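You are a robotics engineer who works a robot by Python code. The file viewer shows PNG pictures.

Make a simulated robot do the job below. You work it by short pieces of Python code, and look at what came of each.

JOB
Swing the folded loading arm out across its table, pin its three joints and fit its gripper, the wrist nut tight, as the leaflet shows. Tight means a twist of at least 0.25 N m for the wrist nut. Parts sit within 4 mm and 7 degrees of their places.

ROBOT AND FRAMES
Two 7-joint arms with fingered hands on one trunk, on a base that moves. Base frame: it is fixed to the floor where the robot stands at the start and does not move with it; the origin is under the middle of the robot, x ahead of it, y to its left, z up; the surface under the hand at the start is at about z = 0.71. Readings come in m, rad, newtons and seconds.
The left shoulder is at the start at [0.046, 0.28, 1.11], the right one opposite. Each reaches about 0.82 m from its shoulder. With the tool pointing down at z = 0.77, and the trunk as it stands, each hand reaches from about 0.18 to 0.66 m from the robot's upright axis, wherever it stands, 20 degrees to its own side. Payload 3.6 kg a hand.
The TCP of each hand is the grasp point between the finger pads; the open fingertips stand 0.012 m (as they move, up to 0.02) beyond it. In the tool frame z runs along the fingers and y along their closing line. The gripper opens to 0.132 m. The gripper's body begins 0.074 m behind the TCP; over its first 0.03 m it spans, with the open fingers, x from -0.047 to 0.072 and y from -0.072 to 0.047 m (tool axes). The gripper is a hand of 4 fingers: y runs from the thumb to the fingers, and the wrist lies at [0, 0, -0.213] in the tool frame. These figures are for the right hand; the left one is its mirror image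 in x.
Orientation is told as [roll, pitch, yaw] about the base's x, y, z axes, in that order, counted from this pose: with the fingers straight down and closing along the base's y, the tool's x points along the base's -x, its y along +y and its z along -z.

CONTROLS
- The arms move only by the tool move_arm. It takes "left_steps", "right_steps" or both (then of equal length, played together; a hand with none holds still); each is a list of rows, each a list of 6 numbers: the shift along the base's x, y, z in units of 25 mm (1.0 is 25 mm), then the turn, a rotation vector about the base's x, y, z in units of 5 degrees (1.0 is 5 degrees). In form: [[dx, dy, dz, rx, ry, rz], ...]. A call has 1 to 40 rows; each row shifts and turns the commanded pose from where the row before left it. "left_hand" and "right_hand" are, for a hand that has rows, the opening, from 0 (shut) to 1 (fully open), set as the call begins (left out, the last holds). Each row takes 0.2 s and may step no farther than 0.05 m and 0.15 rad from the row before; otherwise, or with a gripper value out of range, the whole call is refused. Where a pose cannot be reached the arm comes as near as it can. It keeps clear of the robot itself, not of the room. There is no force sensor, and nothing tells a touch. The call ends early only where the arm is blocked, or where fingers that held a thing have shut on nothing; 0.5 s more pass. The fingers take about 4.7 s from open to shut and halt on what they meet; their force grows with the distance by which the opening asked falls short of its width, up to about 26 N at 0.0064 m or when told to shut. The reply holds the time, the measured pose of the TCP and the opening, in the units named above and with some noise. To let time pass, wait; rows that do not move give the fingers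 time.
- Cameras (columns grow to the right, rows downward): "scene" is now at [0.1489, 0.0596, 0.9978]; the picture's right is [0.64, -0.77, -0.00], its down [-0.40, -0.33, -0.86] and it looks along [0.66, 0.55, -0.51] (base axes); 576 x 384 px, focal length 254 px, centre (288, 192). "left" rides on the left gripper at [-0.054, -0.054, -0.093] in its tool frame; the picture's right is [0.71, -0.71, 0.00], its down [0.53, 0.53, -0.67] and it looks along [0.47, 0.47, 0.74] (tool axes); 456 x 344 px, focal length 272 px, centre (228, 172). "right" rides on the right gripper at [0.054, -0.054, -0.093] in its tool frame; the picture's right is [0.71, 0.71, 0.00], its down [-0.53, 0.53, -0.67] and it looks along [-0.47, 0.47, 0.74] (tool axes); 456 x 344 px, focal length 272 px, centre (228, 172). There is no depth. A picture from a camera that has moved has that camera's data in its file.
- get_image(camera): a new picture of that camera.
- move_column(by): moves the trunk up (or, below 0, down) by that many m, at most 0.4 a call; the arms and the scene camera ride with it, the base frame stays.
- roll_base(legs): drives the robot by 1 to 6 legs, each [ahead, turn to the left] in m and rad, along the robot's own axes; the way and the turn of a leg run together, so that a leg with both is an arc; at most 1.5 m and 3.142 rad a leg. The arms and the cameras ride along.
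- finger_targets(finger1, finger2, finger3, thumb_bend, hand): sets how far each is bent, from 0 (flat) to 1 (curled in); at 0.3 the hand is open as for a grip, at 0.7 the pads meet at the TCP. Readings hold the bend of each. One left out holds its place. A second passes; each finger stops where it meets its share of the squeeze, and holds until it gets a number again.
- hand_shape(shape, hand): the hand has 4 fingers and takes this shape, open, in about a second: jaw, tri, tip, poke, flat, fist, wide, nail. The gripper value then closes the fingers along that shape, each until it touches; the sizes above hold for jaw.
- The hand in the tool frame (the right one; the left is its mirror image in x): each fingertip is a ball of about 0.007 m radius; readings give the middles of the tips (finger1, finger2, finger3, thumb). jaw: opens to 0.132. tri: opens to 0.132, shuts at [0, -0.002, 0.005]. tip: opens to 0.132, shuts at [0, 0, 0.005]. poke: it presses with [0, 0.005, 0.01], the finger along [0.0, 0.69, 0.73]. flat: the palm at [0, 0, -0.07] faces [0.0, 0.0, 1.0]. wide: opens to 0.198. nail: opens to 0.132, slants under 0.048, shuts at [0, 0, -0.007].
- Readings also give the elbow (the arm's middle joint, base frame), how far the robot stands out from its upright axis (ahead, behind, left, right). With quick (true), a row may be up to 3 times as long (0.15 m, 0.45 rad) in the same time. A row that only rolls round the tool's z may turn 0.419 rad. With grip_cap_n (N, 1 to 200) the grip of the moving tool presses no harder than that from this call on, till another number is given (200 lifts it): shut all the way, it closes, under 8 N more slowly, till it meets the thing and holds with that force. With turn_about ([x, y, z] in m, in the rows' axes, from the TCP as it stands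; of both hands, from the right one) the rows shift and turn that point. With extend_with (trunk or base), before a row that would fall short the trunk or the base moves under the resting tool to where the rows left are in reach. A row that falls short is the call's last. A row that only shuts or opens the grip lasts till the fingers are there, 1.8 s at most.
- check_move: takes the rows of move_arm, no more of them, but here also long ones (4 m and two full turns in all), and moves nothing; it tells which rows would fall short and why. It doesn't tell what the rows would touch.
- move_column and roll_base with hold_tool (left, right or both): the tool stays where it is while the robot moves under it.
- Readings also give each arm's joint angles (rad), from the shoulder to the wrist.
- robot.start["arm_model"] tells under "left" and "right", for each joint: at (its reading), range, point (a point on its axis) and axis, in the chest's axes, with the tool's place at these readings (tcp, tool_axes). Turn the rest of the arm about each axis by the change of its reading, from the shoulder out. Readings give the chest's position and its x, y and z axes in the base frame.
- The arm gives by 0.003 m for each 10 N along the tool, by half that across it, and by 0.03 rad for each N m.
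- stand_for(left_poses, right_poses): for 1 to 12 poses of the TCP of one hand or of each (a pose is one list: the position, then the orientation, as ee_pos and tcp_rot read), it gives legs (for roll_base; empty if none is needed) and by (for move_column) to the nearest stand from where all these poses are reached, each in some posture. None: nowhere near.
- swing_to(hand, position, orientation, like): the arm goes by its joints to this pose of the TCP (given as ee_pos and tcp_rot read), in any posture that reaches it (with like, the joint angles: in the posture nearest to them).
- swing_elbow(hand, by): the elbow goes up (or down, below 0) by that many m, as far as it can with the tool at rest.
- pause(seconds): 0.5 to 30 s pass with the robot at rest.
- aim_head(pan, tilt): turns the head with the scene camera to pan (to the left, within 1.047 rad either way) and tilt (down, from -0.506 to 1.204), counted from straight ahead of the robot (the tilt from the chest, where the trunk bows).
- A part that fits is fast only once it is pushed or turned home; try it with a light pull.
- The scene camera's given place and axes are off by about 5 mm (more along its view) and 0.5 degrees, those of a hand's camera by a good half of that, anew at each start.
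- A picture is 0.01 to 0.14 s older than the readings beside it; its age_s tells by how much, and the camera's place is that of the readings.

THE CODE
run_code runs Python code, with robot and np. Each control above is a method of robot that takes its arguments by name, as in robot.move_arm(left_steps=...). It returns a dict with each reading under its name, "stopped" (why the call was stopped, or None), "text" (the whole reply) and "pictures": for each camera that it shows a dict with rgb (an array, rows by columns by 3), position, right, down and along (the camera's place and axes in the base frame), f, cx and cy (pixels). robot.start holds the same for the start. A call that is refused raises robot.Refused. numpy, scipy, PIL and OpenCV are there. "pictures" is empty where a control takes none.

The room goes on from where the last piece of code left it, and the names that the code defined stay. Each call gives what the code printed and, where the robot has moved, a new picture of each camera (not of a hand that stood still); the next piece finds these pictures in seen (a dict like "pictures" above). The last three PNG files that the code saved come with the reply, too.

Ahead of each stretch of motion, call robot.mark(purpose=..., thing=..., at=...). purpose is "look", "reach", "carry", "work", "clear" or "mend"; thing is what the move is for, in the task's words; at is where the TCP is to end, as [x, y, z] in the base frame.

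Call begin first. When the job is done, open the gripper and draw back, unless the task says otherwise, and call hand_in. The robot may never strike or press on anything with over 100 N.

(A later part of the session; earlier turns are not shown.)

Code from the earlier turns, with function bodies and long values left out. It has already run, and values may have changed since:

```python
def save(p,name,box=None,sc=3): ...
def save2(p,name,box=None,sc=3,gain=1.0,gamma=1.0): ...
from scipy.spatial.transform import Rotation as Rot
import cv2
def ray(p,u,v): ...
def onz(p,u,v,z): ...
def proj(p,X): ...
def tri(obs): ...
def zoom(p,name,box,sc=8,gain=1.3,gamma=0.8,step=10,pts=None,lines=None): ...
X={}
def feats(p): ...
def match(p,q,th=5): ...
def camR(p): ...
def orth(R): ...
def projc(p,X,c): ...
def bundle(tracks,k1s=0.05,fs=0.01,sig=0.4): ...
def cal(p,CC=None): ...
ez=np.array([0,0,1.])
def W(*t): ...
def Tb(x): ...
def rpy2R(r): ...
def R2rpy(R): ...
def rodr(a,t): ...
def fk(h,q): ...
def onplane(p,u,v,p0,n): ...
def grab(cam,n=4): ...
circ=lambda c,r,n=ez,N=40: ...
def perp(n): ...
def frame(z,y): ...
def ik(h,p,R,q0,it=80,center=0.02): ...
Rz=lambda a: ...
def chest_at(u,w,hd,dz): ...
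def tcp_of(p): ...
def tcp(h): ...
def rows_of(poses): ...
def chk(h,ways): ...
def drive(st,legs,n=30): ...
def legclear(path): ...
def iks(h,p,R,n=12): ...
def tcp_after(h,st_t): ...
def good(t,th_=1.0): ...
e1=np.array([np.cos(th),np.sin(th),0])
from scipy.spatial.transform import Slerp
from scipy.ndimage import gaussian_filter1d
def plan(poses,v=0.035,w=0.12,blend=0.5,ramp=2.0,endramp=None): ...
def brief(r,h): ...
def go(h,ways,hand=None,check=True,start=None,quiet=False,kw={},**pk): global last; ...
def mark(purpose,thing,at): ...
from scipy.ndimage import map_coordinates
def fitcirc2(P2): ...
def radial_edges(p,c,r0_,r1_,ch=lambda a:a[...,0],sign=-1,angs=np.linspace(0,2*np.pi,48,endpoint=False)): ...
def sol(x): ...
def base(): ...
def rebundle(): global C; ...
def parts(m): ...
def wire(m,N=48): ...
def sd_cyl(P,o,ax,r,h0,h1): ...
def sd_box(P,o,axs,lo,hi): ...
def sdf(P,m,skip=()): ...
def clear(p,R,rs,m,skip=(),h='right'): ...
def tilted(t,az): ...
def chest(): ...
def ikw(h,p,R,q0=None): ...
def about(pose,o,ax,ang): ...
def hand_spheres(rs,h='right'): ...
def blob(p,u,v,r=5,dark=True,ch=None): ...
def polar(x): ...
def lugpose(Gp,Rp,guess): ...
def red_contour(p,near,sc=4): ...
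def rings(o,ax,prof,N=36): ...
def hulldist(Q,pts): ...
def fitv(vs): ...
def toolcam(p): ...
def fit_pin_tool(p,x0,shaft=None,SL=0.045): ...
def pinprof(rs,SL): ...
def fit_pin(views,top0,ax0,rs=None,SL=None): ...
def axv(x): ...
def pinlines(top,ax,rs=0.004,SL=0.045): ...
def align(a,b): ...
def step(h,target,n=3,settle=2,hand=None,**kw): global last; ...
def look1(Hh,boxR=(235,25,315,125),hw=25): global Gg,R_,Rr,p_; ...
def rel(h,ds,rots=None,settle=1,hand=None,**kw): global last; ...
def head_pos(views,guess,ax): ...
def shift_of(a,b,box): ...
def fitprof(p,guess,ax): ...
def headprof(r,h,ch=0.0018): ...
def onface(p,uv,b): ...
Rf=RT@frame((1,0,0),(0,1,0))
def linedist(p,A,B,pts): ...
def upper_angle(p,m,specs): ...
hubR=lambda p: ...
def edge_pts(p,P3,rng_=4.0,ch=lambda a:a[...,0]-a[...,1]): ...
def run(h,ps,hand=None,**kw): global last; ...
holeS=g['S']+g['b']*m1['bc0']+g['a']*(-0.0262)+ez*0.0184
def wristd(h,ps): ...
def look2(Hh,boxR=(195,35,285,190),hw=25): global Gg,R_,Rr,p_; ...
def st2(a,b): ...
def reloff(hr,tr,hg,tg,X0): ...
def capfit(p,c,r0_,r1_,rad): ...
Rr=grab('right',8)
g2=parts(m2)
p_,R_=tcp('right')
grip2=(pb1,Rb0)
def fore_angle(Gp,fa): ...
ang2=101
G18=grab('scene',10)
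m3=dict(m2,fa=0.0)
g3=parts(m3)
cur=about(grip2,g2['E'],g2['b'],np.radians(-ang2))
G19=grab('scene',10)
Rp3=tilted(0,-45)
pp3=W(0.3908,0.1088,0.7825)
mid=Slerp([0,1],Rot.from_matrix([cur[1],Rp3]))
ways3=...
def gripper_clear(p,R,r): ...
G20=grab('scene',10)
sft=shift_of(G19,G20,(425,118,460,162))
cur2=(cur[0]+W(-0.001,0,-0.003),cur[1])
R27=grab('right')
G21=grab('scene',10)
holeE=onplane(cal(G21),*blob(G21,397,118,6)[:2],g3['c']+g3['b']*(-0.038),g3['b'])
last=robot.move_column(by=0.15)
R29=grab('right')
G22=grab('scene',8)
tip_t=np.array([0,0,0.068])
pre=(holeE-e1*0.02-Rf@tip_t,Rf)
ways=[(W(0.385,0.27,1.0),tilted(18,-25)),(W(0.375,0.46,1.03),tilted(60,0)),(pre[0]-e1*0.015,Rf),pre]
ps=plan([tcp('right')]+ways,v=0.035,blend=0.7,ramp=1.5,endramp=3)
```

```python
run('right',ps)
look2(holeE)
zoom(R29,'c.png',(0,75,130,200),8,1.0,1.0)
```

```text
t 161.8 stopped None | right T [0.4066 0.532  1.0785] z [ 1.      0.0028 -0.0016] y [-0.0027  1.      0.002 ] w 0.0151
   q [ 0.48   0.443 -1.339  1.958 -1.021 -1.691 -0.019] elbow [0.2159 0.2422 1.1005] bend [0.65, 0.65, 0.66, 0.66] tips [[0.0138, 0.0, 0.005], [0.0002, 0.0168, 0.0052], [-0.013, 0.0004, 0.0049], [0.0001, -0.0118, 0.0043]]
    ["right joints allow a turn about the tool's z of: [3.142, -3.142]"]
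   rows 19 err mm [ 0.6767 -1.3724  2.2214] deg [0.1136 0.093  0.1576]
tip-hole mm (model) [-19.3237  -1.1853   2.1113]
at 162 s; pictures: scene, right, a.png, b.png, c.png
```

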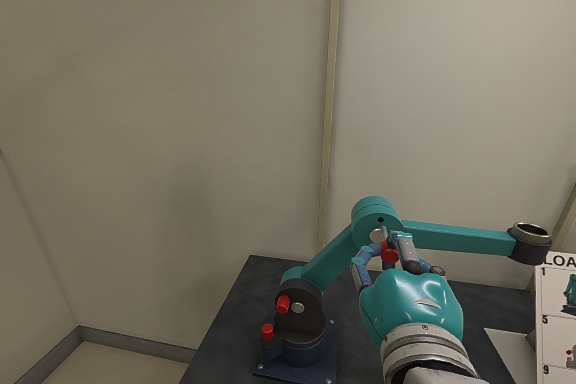

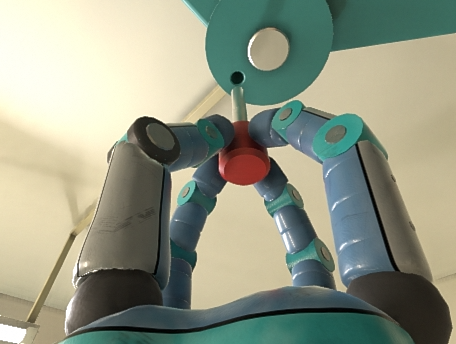

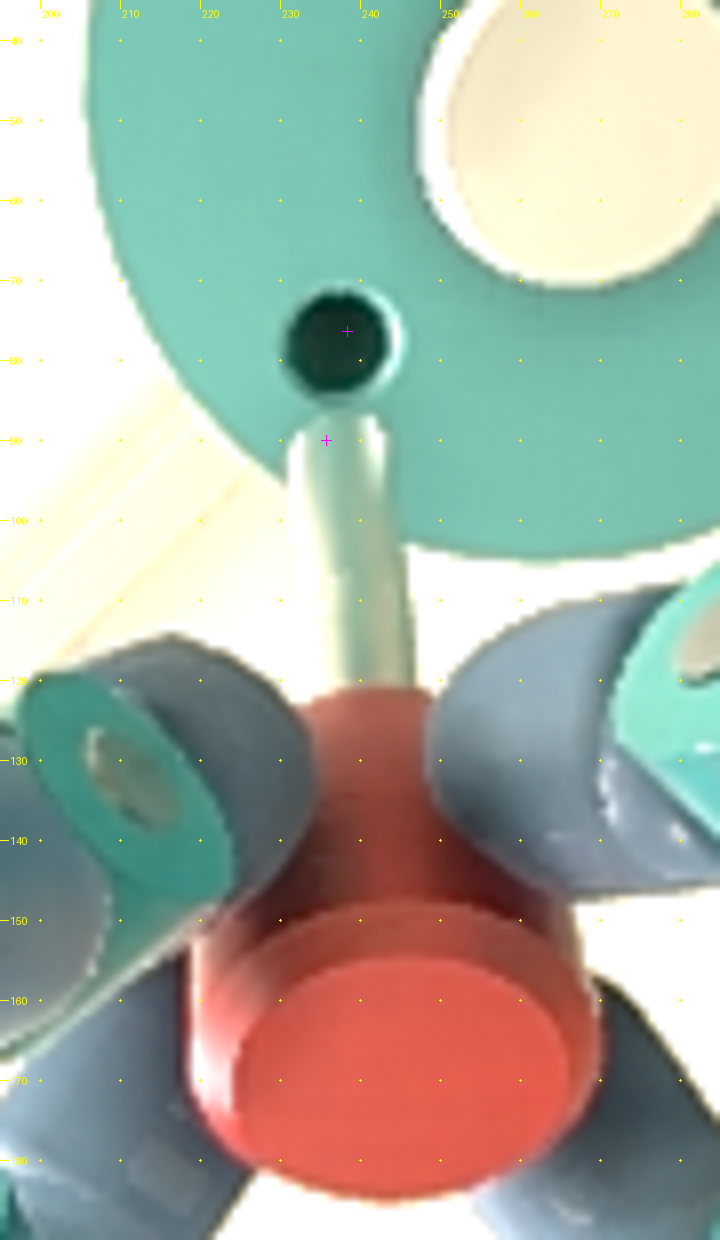

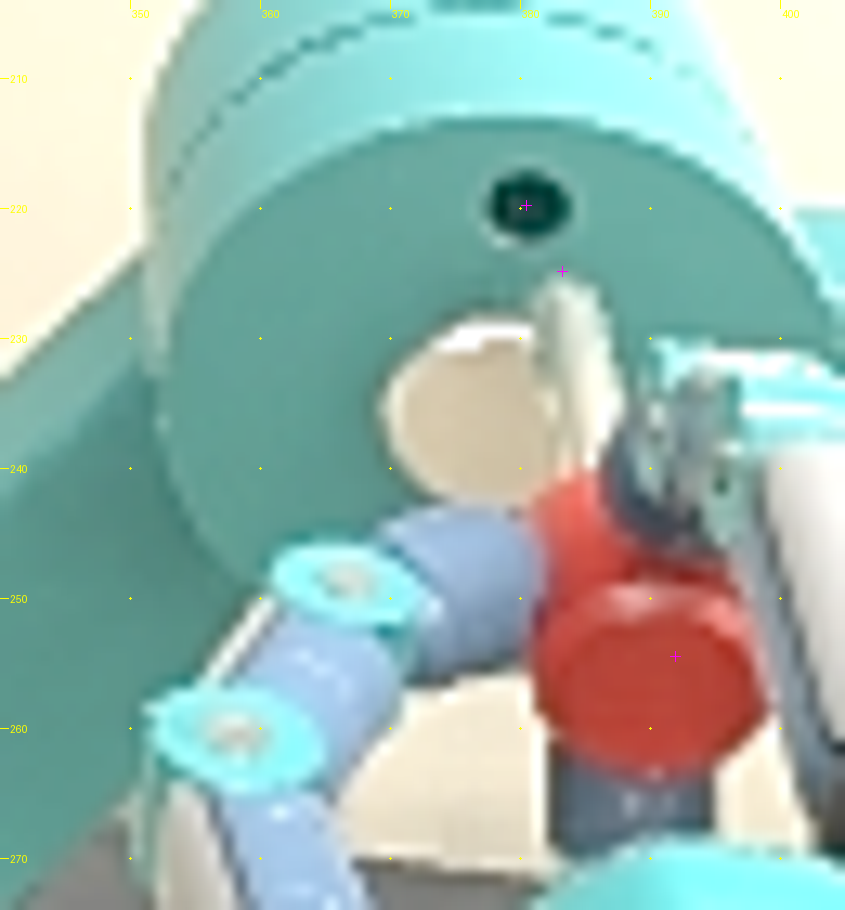

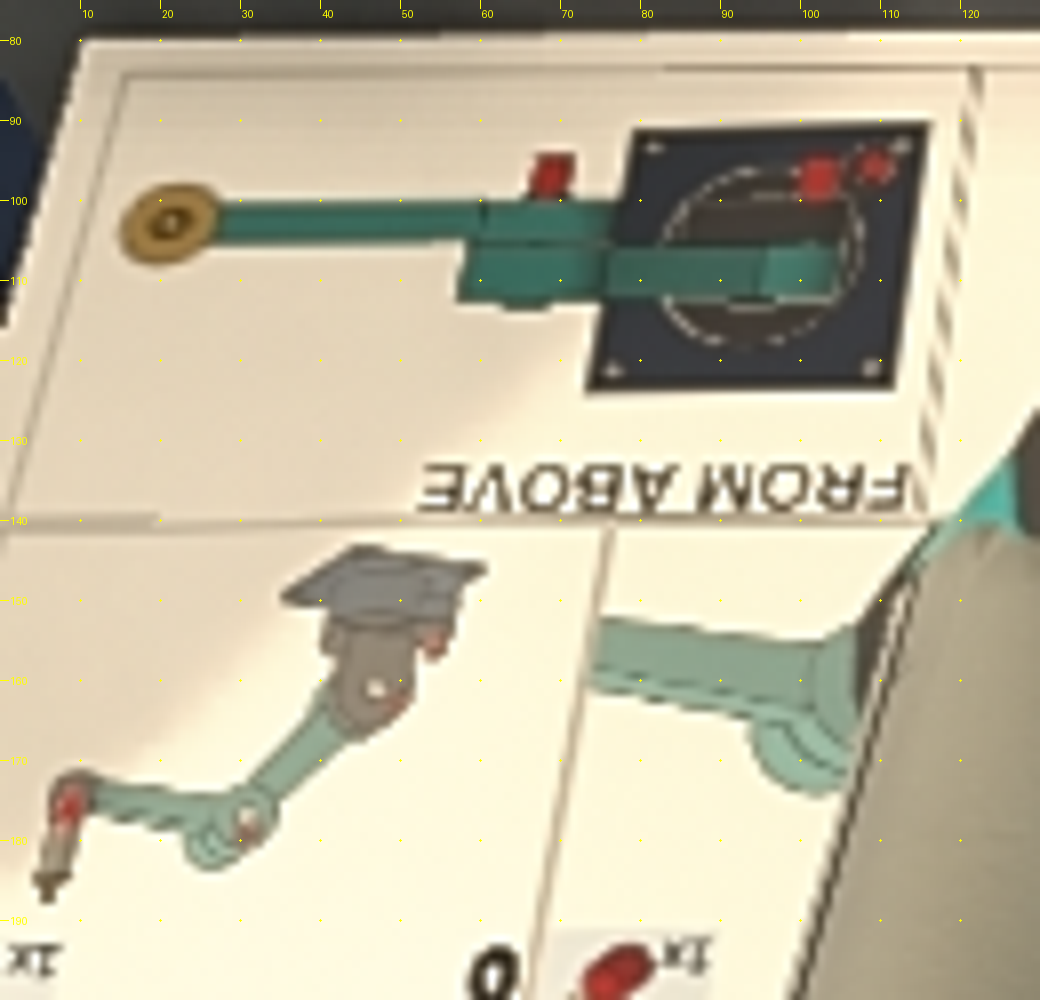

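```python
hg=blob(Gg,380.7,219.8,5);print(hg)
Hh=st2((237.6,77.8),hg);Ti=st2((237.2,91.6),(383.4,227.6));Tp=st2((245.1,170.2),(390.2,257))
d=Ti-Tp;print(Tb(Hh),Tb(holeE),Tb(Ti-Hh)*1000,np.linalg.norm(d),Tb(d/np.linalg.norm(d)))
o=reloff((237.6,77.8),(237.2,91.6),hg,(383.4,227.6),(Hh+Ti)/2)
tip_t=(Ti-p_)@R_;top_t=(Tp-p_)@R_;print(tip_t,top_t)
slv=tri([(cal(G22),531,229.5)]+[(cal(G21),576,121)])[0] if False else onz(cal(G22),531,229.5,1.0785);print('sleeve',Tb(slv),Tb(g3['Wr']))
axE=e1.copy()
Ri=align(d/np.linalg.norm(d),axE)@R_
assert np.degrees(Rot.from_matrix(Ri@R_.T).magnitude())<4
step('right',(Hh-axE*0.004-Ri@tip_t,Ri),n=3,settle=1)
look2(Hh,(205,60,270,135))
```

```text
(380.66804821664454, 219.86786657859977, array([4.91, 6.16]))
  res [array([0.1, 0. ]), array([ 0., -0.])]
  res [array([0.6, 0.1]), array([ 0.2, -0.1])]
  res [array([0.8, 0.2]), array([ 0.2, -0.1])]
[0.4926 0.5332 1.077 ] [0.494  0.5334 1.0762] [-22.7268  -1.4167   0.0017] 0.07083172190997887 [ 0.9996 -0.0267 -0.0034]
tip-hole mm [-22.8019  -1.3142  -0.0267] res px [ 0.1453  0.0326  0.2866 -0.1691]
[ 0.0014 -0.0003  0.0633] [ 0.0013  0.0017 -0.0075]
sleeve [0.5031 0.3277 1.0785] [0.5096 0.3236 1.0487]
t 163.1 stopped None | right T [0.4257 0.5316 1.0755] z [0.9996 0.0268 0.003 ] y [-0.0268  0.9996  0.0029] w 0.0151
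   q [ 0.499  0.471 -1.314  1.936 -0.99  -1.632  0.01 ] elbow [0.2227 0.2364 1.1013] bend [0.65, 0.65, 0.66, 0.66] tips [[0.0138, 0.0, 0.005], [0.0002, 0.0168, 0.0052], [-0.013, 0.0004, 0.0049], [0.0001, -0.0118, 0.0043]]
    ["right joints allow a turn about the tool's z of: [3.316, -3.316]"]
   asked mm [18.7402 -0.2741 -0.2149] err mm [ 0.3256 -0.0833 -2.7099] deg [ 0.0566 -0.0681 -0.1539]
tip-hole mm (model) [-3.669  -0.252  -2.6333]
at 163 s; pictures: scene, right, a.png, b.png
```

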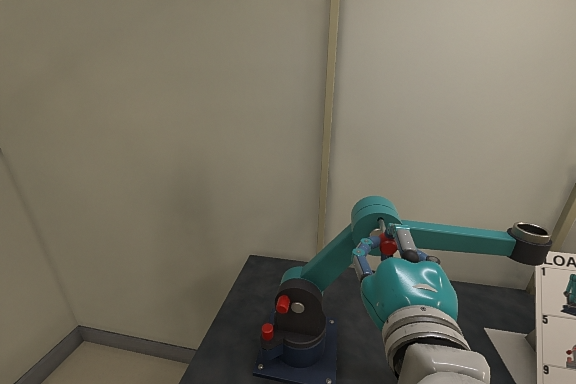

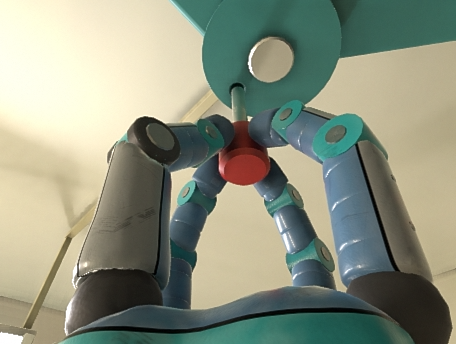

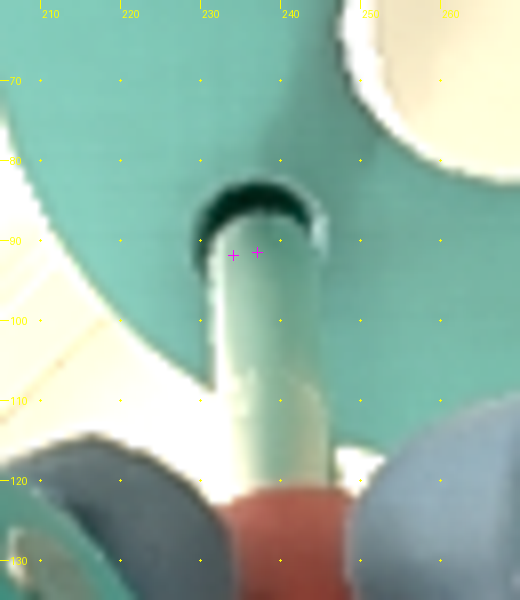

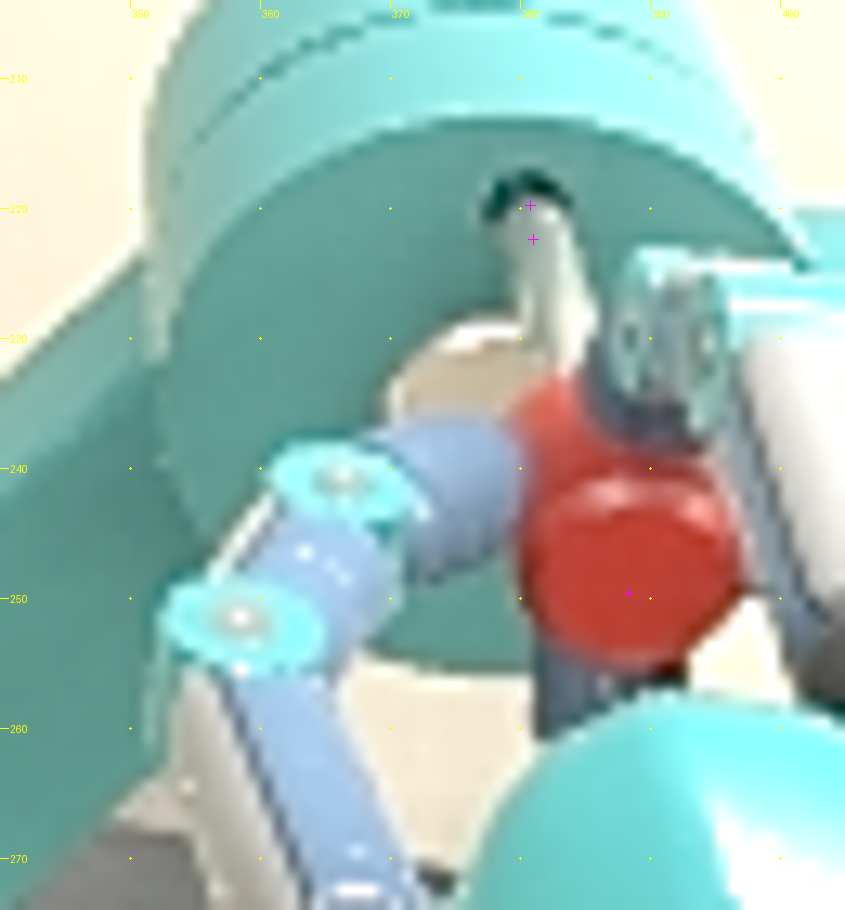

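```python
o=reloff((237.3,89.3),(237.3,91.6),(380.6,219.9),(381.0,221.5),Hh)
assert np.abs(o[1:]).max()<2.5 and -7<o[0]<-1.5
rel('right',[(0.5,-o[1],-o[2]),(1.5,0,0),(2.5,0,0),(3,0,0),(3,0,0)])
look2(Hh,(205,60,285,190))
```

```text
tip-hole mm [-4.1025 -0.4234 -0.2964] res px [ 0.1046  0.0215  0.2149 -0.1313]
t 164.8 stopped None | right T [0.4346 0.5322 1.0774] z [0.9996 0.027  0.0021] y [-0.027   0.9996  0.004 ] w 0.0147
   q [ 0.51   0.473 -1.299  1.916 -0.972 -1.613  0.019] elbow [0.2259 0.2379 1.1076] bend [0.65, 0.65, 0.66, 0.66] tips [[0.0138, 0.0, 0.005], [0.0002, 0.0168, 0.0052], [-0.013, 0.0004, 0.0049], [0.0001, -0.0137, 0.0053]]
    ["right joints allow a turn about the tool's z of: [3.316, -3.316]"]
   asked [10.5     0.4234  0.2964] got [8.8799 0.5215 1.8793]
tip-hole mm (model) [ 5.2095  0.2847 -0.8104]
at 165 s; pictures: scene, right, a.png, b.png
```

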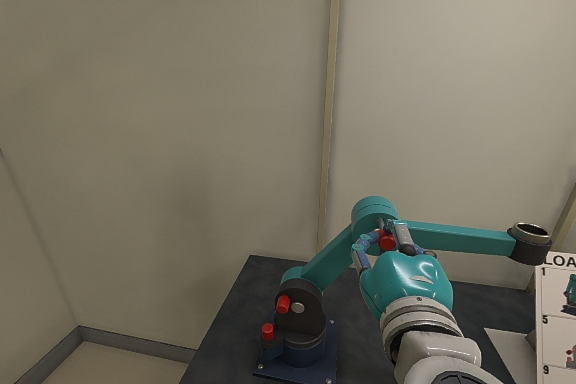

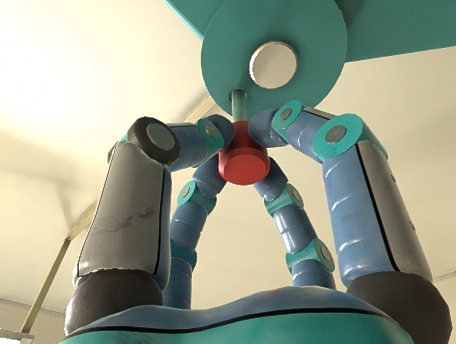

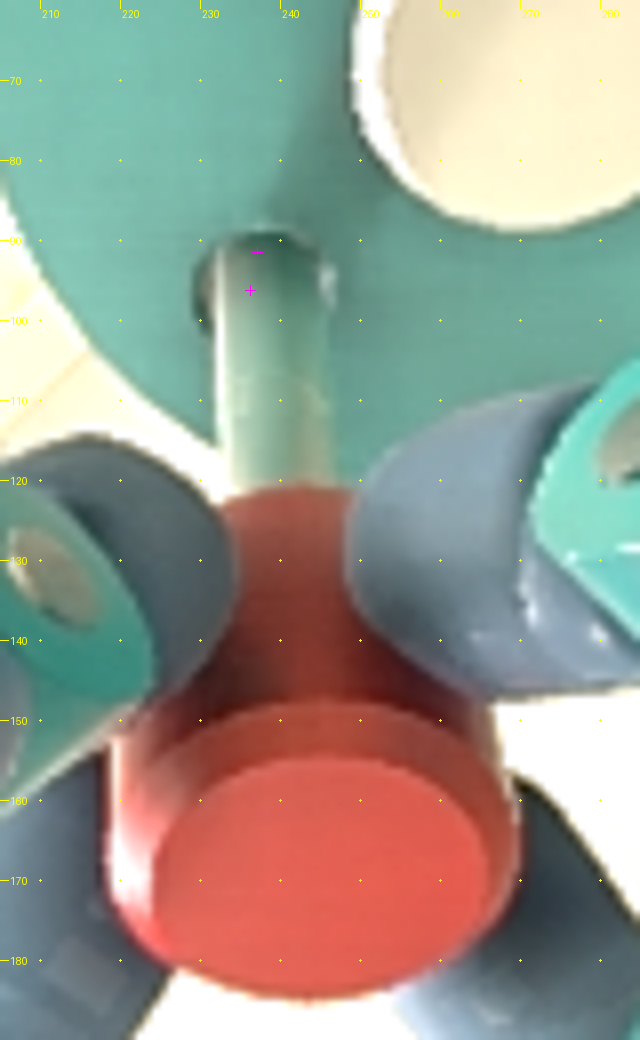

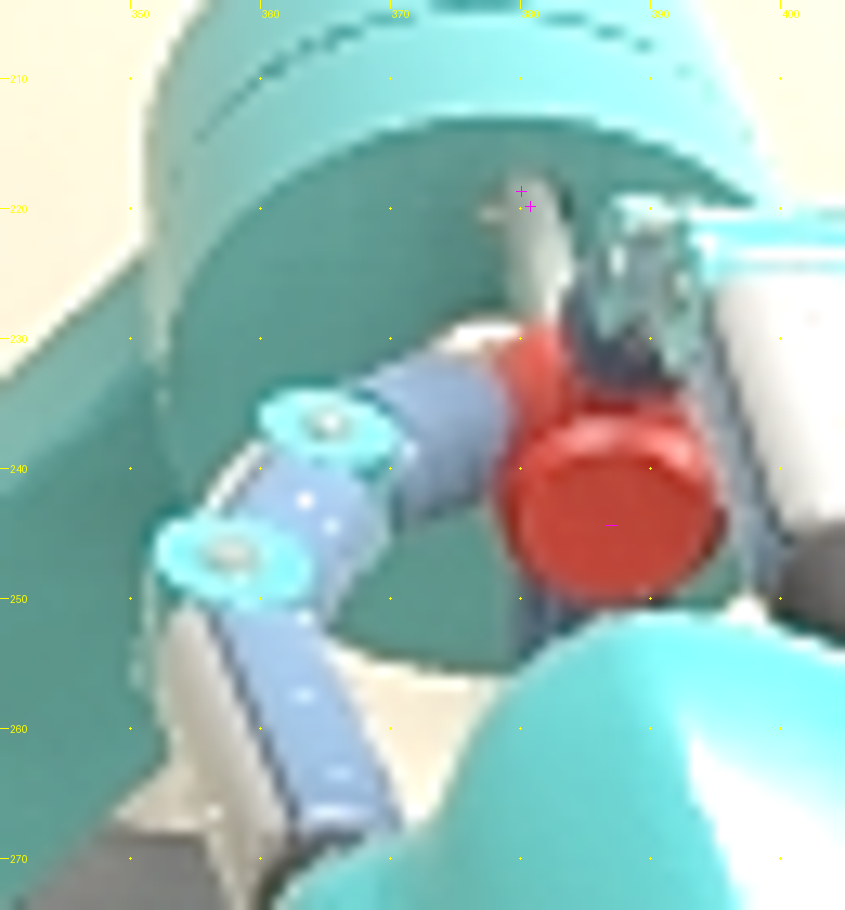

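```python
mark('work','pin for the elbow',holeE-e1*0.021)
Ra=Rr;pa=p_
rel('right',[(3,0,0),(5,0,0),(5,0,0),(5,0,0),(4,0,0),(3,0,0),(3,0,0),(3,0,0)],settle=0)
Rb_=grab('right');sf=shift_of(Ra,Rb_,(218,155,268,189));print('pin in hand',sf)
assert (tcp('right')[0]-pa)@e1>0.0275 and abs(sf[0][1])<0.7
rel('right',[(3,0,0),(4,0,0),(3,0,0),(2.5,0,0),(2,0,0)],settle=1)
look2(Hh,(205,40,305,190))
print('pin in hand',shift_of(Ra,Rr,(218,155,268,189)))
```

```text
t 166.9 stopped None | right T [0.4658 0.5332 1.0783] z [0.9997 0.024  0.0028] y [-0.024   0.9997  0.0051] w 0.0147
   q [ 0.559  0.482 -1.267  1.848 -0.915 -1.559  0.056] elbow [0.2412 0.2399 1.1147] bend [0.65, 0.65, 0.66, 0.66] tips [[0.0138, 0.0, 0.005], [0.0002, 0.0168, 0.0052], [-0.013, 0.0004, 0.0049], [0.0001, -0.0137, 0.0053]]
    ["right joints allow a turn about the tool's z of: [3.316, -3.84]"]
   asked [31  0  0] got [31.2028  1.0406  0.925 ]
pin in hand (array([0., 0.]), 0.993)
t 168.6 stopped None | right T [0.4726 0.534  1.0769] z [0.9996 0.0276 0.0009] y [-0.0276  0.9996  0.0053] w 0.0153
   q [ 0.567  0.485 -1.255  1.831 -0.897 -1.534  0.063] elbow [0.241  0.2414 1.1199] bend [0.65, 0.65, 0.66, 0.66] tips [[0.0138, 0.0, 0.005], [0.0, 0.0162, 0.0044], [-0.013, 0.0004, 0.0049], [0.0001, -0.0137, 0.0053]]
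    ["right joints allow a turn about the tool's z of: [3.316, -4.363]"]
   asked [14.5  0.   0. ] got [ 6.7777  0.8132 -1.4603]
tip-hole mm (model) [43.1876  2.1761 -1.4178]
pin in hand (array([-0.125,  1.   ]), 0.988)
at 169 s; pictures: scene, right, a.png, b.png
```

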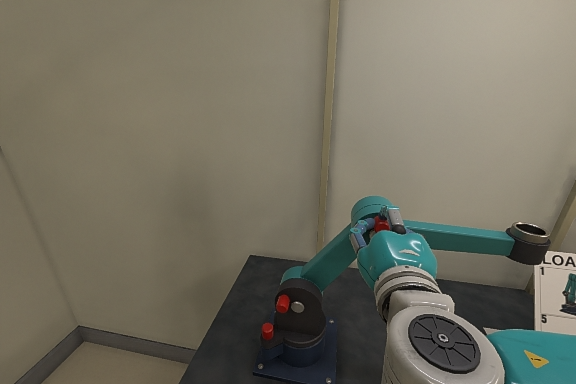

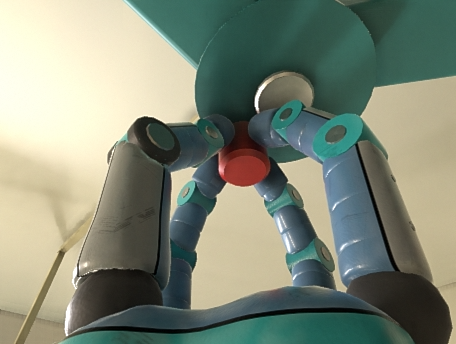

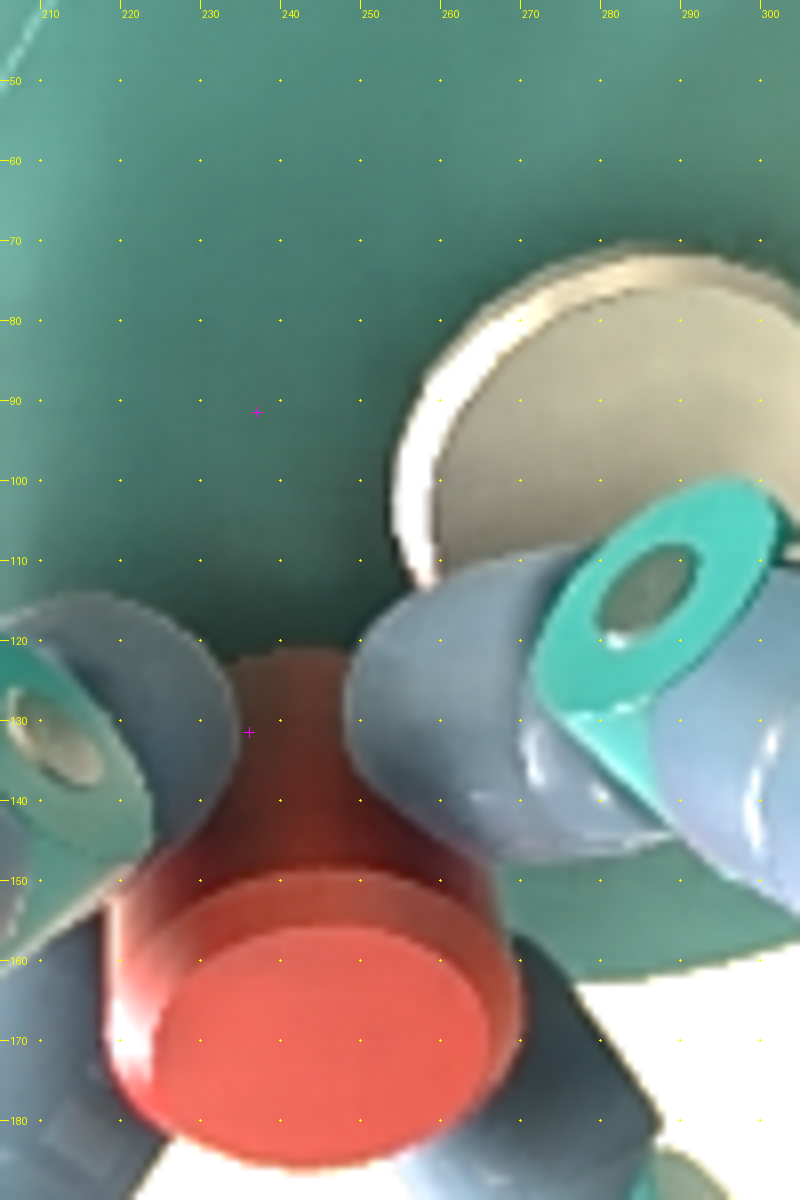

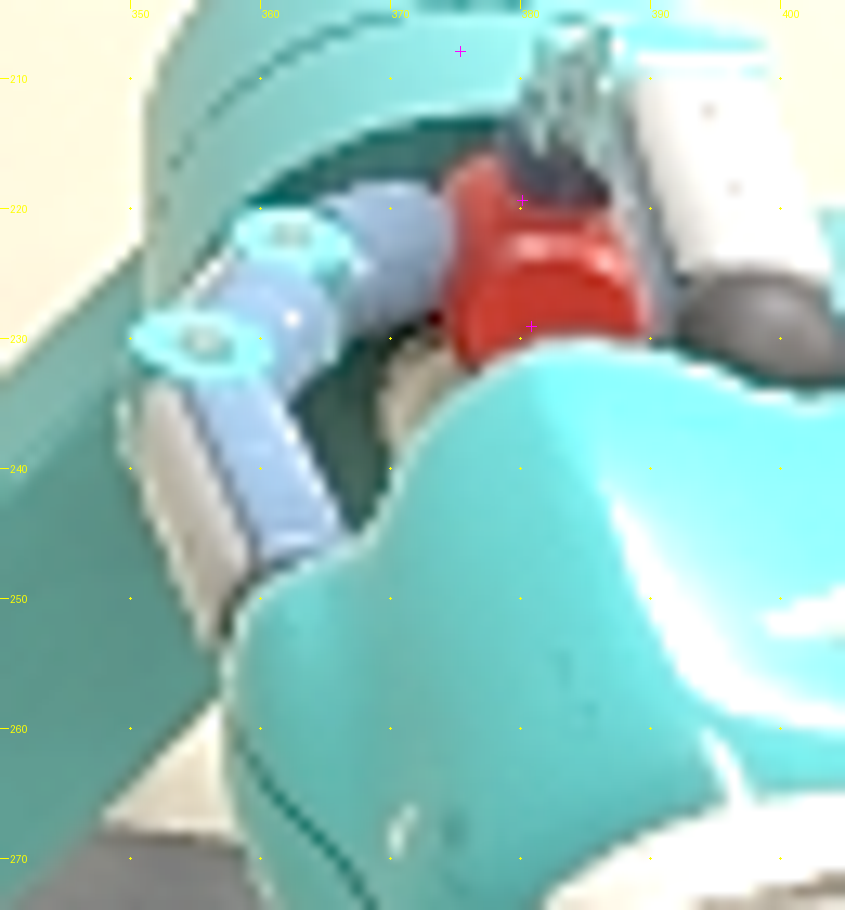

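```python
mark('clear','pin for the elbow',p_-e1*0.04)
rel('right',[(-3,0,0)],settle=0)
last=robot.move_arm(right_steps=[[0]*6],right_hand=0.30);brief(last,'right')
p_,R_=tcp('right')
Rg=tilted(0,-45);pg=X['stud'].copy();pg[2]=0.8235
mark('reach','gripper',pg)
ways=[(p_-e1*0.045,R_),(W(0.385,0.46,1.01),tilted(60,0)),(W(0.385,0.25,0.93),tilted(18,-25)),(pg+W(0,0.015,0.07),Rg),(pg+[0,0,0.04],Rg)]
ps=plan([(p_,R_)]+ways,v=0.038,blend=0.5,ramp=2)
print(wristd('right',ps),min(clear(p,R,(0.027,)*4,m3)[0] for p,R in ps[2:]))
run('right',ps)
R30=grab('right');G23=grab('scene',10)
zoom(cal(R30),'a.png',(150,10,330,190),6,1.0,1.0,lines=[circ(X['stud'],0.007)])
zoom(cal(G23),'b.png',(245,185,560,345),4.4,1.6,0.7,lines=[circ(o_-e1*(0.028-h),r,e1) for h,r in headprof(0.0108,0.028) for o_ in (holeE,holeS)])
```

```text
t 169.3 stopped None | right T [0.4724 0.5339 1.0768] z [0.9996 0.0274 0.0026] y [-0.0274  0.9996  0.0058] w 0.0153
   q [ 0.565  0.485 -1.255  1.831 -0.901 -1.534  0.065] elbow [0.241  0.2412 1.1214] bend [0.65, 0.65, 0.66, 0.66] tips [[0.0138, 0.0, 0.005], [0.0, 0.0162, 0.0044], [-0.013, 0.0004, 0.0049], [0.0001, -0.0137, 0.0053]]
    ["right joints allow a turn about the tool's z of: [3.316, -4.363]"]
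   asked [-3  0  0] got [-0.2032 -0.119  -0.1159]
t 170.8 stopped None | right T [0.4775 0.5341 1.0774] z [0.9996 0.0279 0.0014] y [-0.0279  0.9996  0.0052] w 0.0414
   q [ 0.571  0.483 -1.251  1.826 -0.895 -1.529  0.063] elbow [0.2421 0.2408 1.12  ] bend [0.55, 0.58, 0.58, 0.58] tips [[0.0308, -0.0002, 0.0053], [-0.0004, 0.0267, 0.005], [-0.027, -0.0001, 0.0052], [-0.0002, -0.0257, 0.005]]
    ["right joints allow a turn about the tool's z of: [3.316, -4.363]"]
(np.float64(0.313), np.float64(0.523)) (0.037, 'elbow', 3)
t 175.5 stopped None | right T [0.3902 0.0435 0.8616] z [ 0.0029 -0.0034 -1.    ] y [ 0.702   0.7122 -0.0004] w 0.039
   q [ 0.101  1.192 -0.559  1.281  1.295 -1.047 -0.649] elbow [0.1418 0.0378 1.2292] bend [0.58, 0.58, 0.58, 0.58] tips [[0.0268, -0.0004, 0.0057], [-0.0004, 0.0267, 0.005], [-0.027, -0.0001, 0.0052], [-0.0002, -0.0257, 0.005]]
    ["right joints allow a turn about the tool's z of: [5.061, -2.269]"]
   rows 21 err mm [-1.5547 -2.7477 -1.8812] deg [-0.1938 -0.163   0.412 ]
at 176 s; pictures: scene, right, a.png, b.png
```

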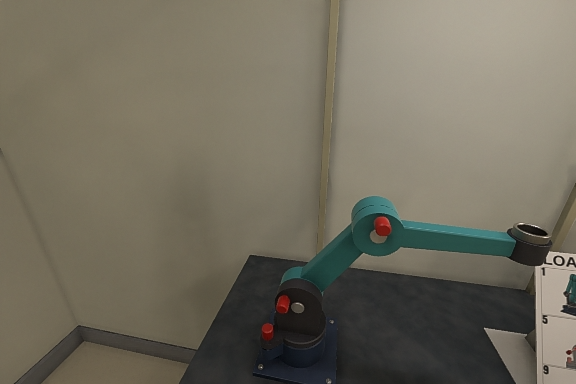

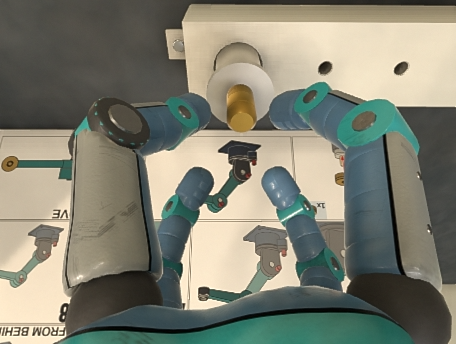

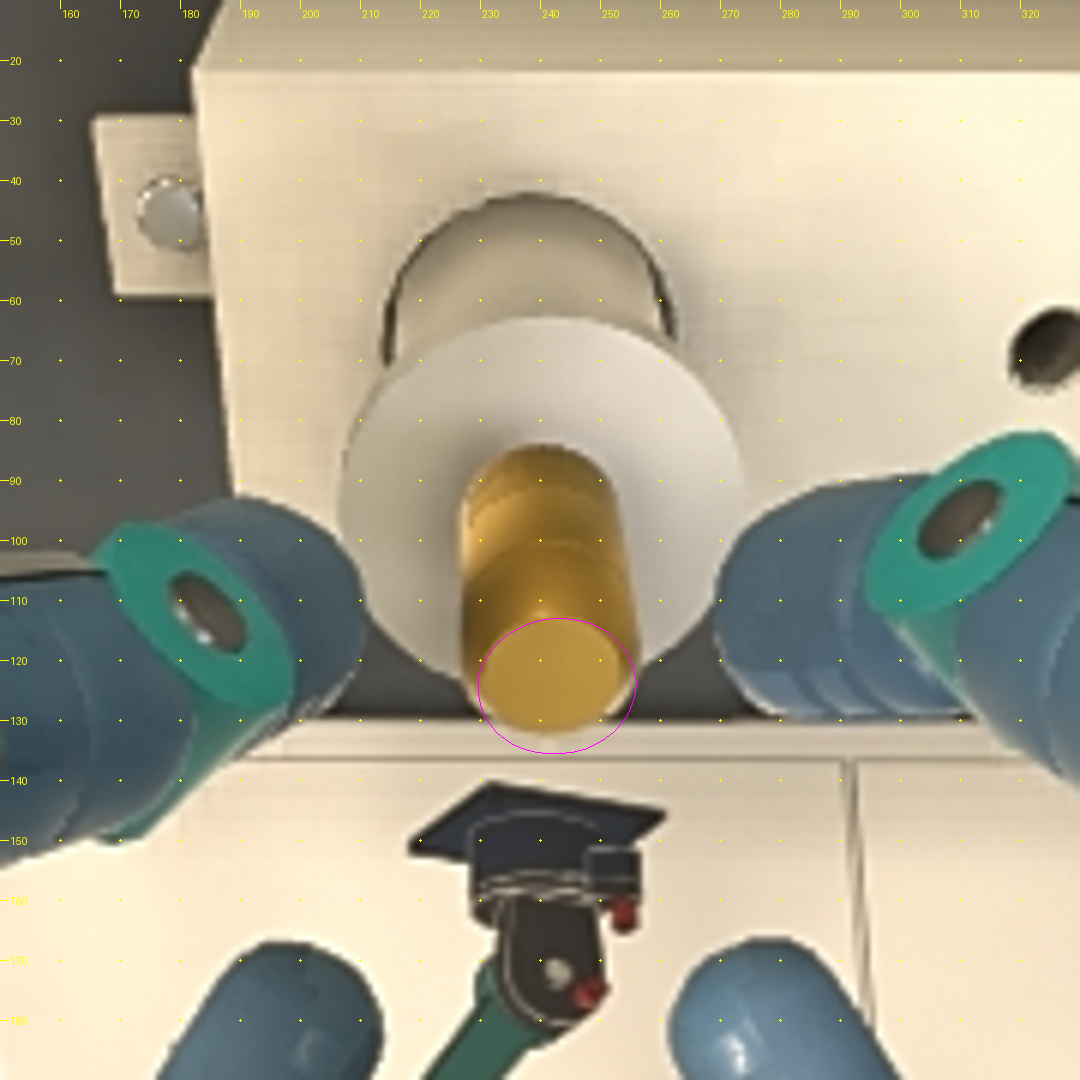

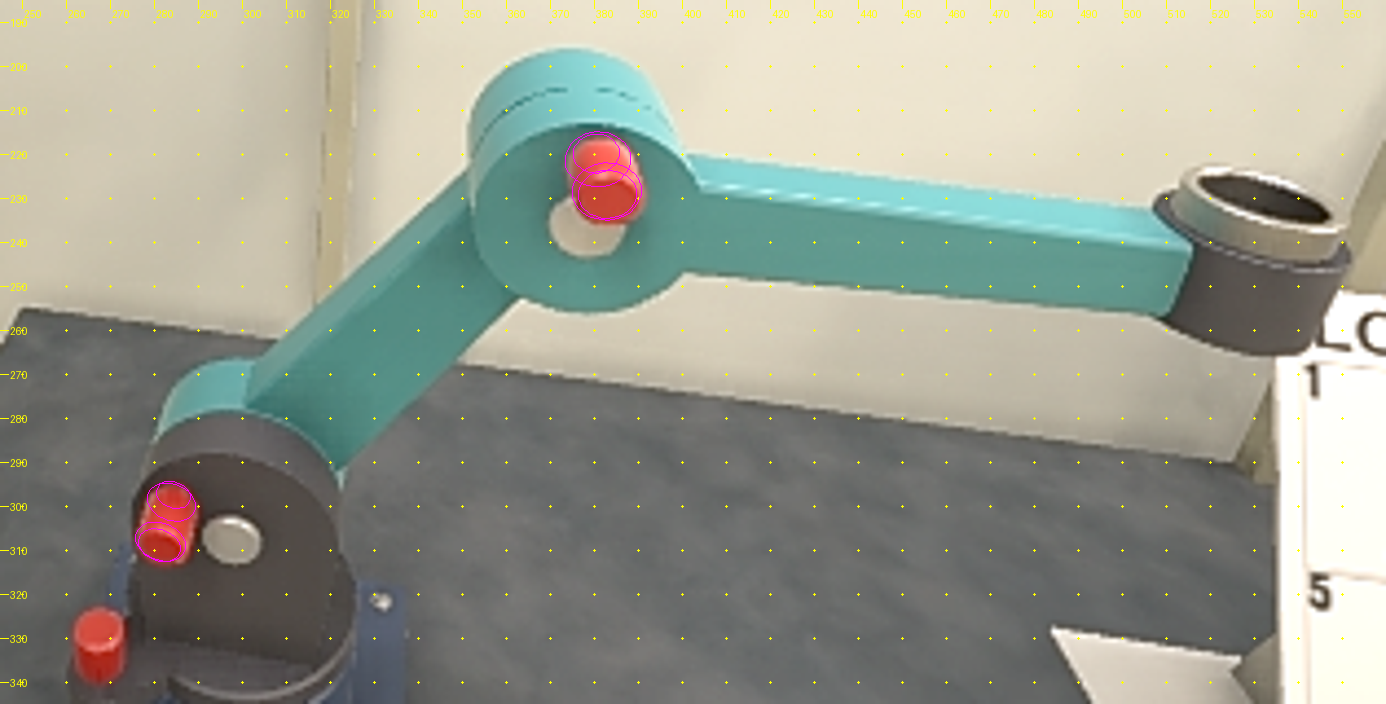

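```python
q=onz(cal(R30),241.5,122.3,0.832);print(Tb(q))
pg=np.array([q[0],q[1],0.8235])
step('right',(pg,Rg),n=4,settle=0)
R31=grab('right')
last=robot.move_arm(right_steps=[[0]*6],right_hand=0.0,grip_cap_n=20);brief(last,'right')
R32=grab('right')
assert 0.006<last['right_gripper_width']<0.017
slv=g3['Wr']+ez*0.030
mark('carry','gripper',slv+ez*0.027)
p_,R_=tcp('right')
go('right',[(p_+[0,0,0.08],R_)],v=0.015,ramp=2,endramp=1)
R33=grab('right')
zoom(R31,'a.png',(170,30,310,210),5,1.0,1.0);zoom(R33,'b.png',(170,30,310,210),5,1.0,1.0)
last=robot.aim_head(pan=-0.75,tilt=0.45)
G24=grab('scene',10)
u,v=proj(cal(G24),tcp('right')[0])[0];print(u,v)
zoom(G24,'c.png',(int(u)-45,int(v)-25,int(u)+35,int(v)+65),11,1.6,0.8)
```

```text
[0.39   0.0455 0.832 ]
t 176.8 stopped None | right T [0.3906 0.0463 0.8253] z [-0.0068 -0.0043 -1.    ] y [ 0.7091  0.7051 -0.0079] w 0.039
   q [ 0.145  1.091 -0.593  1.14   1.262 -1.014 -0.702] elbow [0.1532 0.0574 1.2032] bend [0.58, 0.58, 0.58, 0.58] tips [[0.0268, -0.0004, 0.0057], [-0.0004, 0.0267, 0.005], [-0.027, -0.0001, 0.0052], [-0.0002, -0.0257, 0.005]]
    ["right joints allow a turn about the tool's z of: [5.061, -2.269]"]
   asked mm [ -0.1823   1.9722 -38.1188] err mm [0.6091 0.7655 1.7794] deg [-0.2467  0.3903 -0.162 ]
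t 178.7 stopped None | right T [0.3912 0.0463 0.8251] z [-0.0039 -0.0042 -1.    ] y [ 0.7081  0.7061 -0.0057] w 0.0102
   q [ 0.147  1.089 -0.593  1.136  1.26  -1.012 -0.703] elbow [0.1529 0.0593 1.201 ] bend [0.68, 0.67, 0.66, 0.67] tips [[0.0105, 0.0004, 0.0052], [-0.0006, 0.0122, 0.0053], [-0.0135, -0.0003, 0.0054], [-0.0004, -0.0109, 0.0051]]
    ["right joints allow a turn about the tool's z of: [5.061, -2.269]"]
t 180.6 stopped None | right T [0.3916 0.0469 0.9065] z [-0.0078  0.0024 -1.    ] y [ 0.7077  0.7065 -0.0038] w 0.0109
   q [ 0.072  1.29  -0.506  1.412  1.34  -1.115 -0.585] elbow [0.1373 0.0255 1.2539] bend [0.68, 0.67, 0.67, 0.67] tips [[0.0093, 0.0006, 0.0048], [-0.0006, 0.0122, 0.0053], [-0.0135, -0.0003, 0.0054], [-0.0003, -0.0094, 0.0047]]
    ["right joints allow a turn about the tool's z of: [5.236, -2.443]"]
   rows 7 err mm [0.445  0.573  1.4067] deg [0.3772 0.2191 0.0276]
401.75779897480294 236.71567801334575
at 182 s; pictures: scene, right, a.png, b.png, c.png
```

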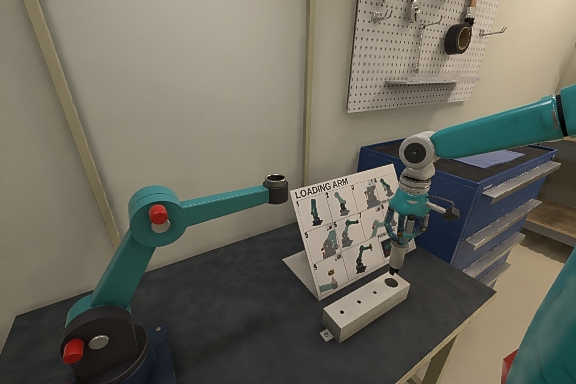

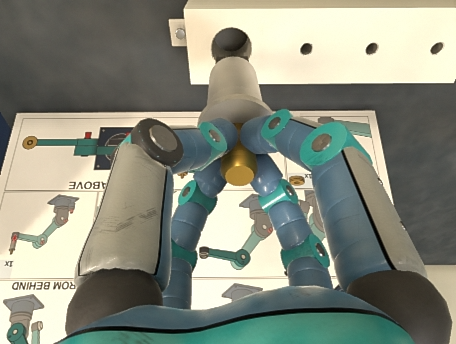

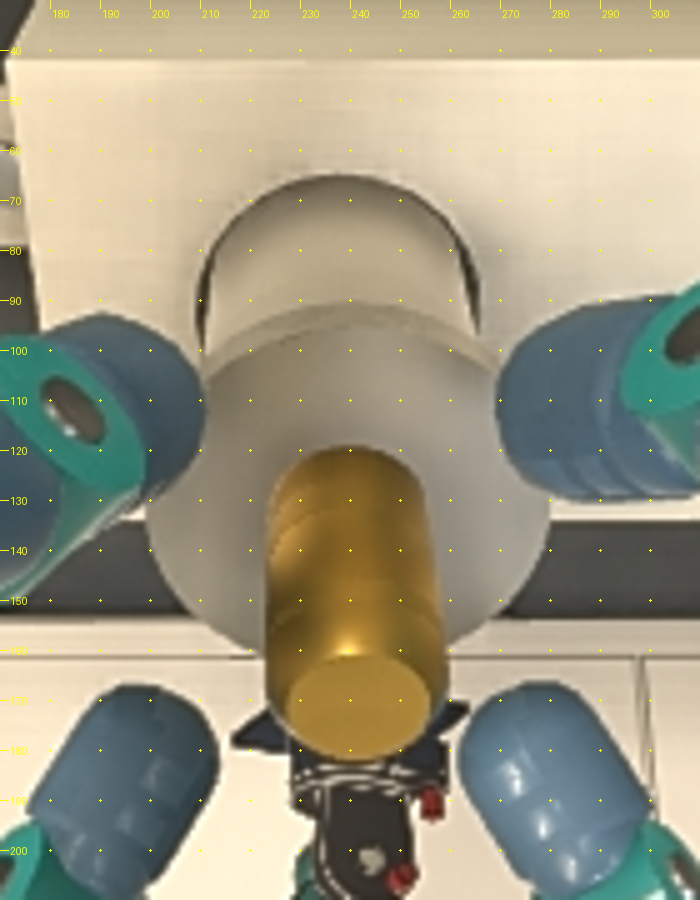

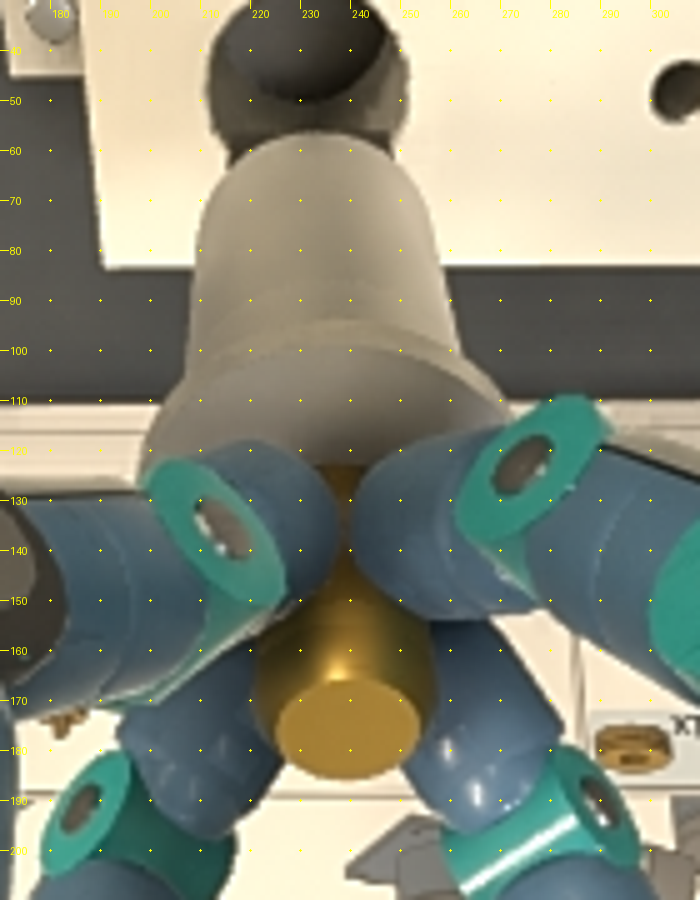

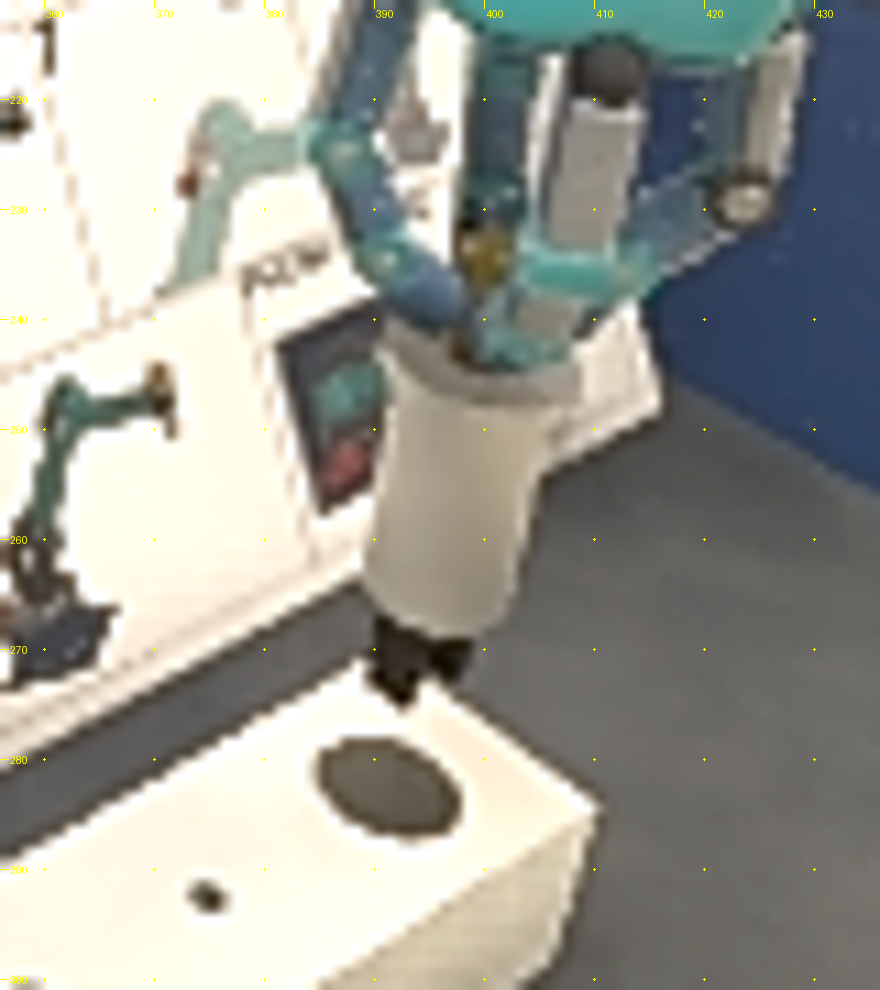

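```python
def bore(p,guess,r=0.0157):
    q=cal(p);P3=np.array(circ(guess,r,ez,60))[:-1];uv=proj(q,P3);c0=proj(q,guess)[0];gI=p['rgb'].astype(float).mean(2);out=[]
    for x in uv:
        ts=np.linspace(0.6,1.35,120);pts=c0+np.outer(ts,x-c0);pr=map_coordinates(gI,[pts[:,1]-.5,pts[:,0]-.5],order=3)
        out.append(pts[np.argmax(gaussian_filter1d(pr,4,order=1))])
    (cx,cy),ab,an=cv2.fitEllipse(np.array(out,np.float32));return cx,cy,np.round(ab,1)
gs=W(0.505,0.325,1.0785)
b1=bore(G23,gs);b2=bore(G24,gs);print(b1,b2)
sl,e=tri([(cal(G23),*b1[:2]),(cal(G24),*b2[:2])]);print(Tb(sl),e,Tb(onz(cal(G23),*b1[:2],1.0775)),Tb(onz(cal(G24),*b2[:2],1.0775)))
slv=(onz(cal(G23),*b1[:2],1.0775)+onz(cal(G24),*b2[:2],1.0775))/2
p_,R_=tcp('right')
o_,d_=ray(cal(G24),393.7,273.5);n=np.array([d_[0],d_[1],0]);print('jaw end below tcp',Tb(onplane(cal(G24),393.7,273.5,p_,n)-p_),'body end',Tb(onplane(cal(G24),395.5,264.5,p_,n)-p_))
hov=(slv+[0,0,0.13],Rg)
ways=[(W(0.41,0.10,1.14),Rg),(hov[0]+W(-0.025,-0.07,0.012),Rg),hov]
ps=plan([(p_,R_)]+ways,v=0.032,blend=0.9,ramp=2.5,endramp=3.5)
print(wristd('right',ps),min(min(v[0] for v in sdf((p+[0,0,-0.112])[None],m3).values()) for p,R in ps))
run('right',ps)
def look3(boxR=(175,0,295,190)):
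    global Rr,Gg,p_,R_
    Rr=grab('right',8);Gg=grab('scene',10);p_,R_=tcp('right')
    u,v=proj(cal(Gg),slv)[0]
    zoom(cal(Rr),'a.png',boxR,6,1.3,0.8,pts=[slv])
    zoom(cal(Gg),'b.png',(int(u)-30,int(v)-90,int(u)+30,int(v)+35),10,1.7,0.7,pts=[slv,p_])
look3()
```

```text
(532.6356811523438, 230.35023498535156, array([ 8.1, 31.9])) (275.822998046875, 177.89964294433594, array([ 5.9, 17.7]))
[0.5044 0.3242 1.077 ] [array([-0.,  0.]), array([-0., -0.])] [0.5035 0.3249 1.0775] [0.5035 0.3247 1.0775]
jaw end below tcp [-0.0014 -0.0008 -0.1141] body end [-0.0007 -0.0004 -0.0847]
(np.float64(0.41), np.float64(0.5)) 0.015786550256421533
t 186.4 stopped None | right T [0.5031 0.3272 1.2069] z [ 0.0083 -0.0005 -1.    ] y [0.7077 0.7065 0.0055] w 0.0109
   q [ 1.141  1.169 -0.831  1.66   1.55  -1.789  0.127] elbow [0.306  0.1231 1.3607] bend [0.68, 0.67, 0.67, 0.67] tips [[0.0093, 0.0006, 0.0048], [-0.0006, 0.0122, 0.0053], [-0.0135, -0.0003, 0.0054], [0.0005, -0.0101, 0.0056]]
    ["right joints allow a turn about the tool's z of: [2.793, -3.142]"]
   rows 19 err mm [-0.3757  2.3869 -0.5609] deg [-0.0259 -0.4736 -0.0478]
at 186 s; pictures: scene, right, a.png, b.png
```

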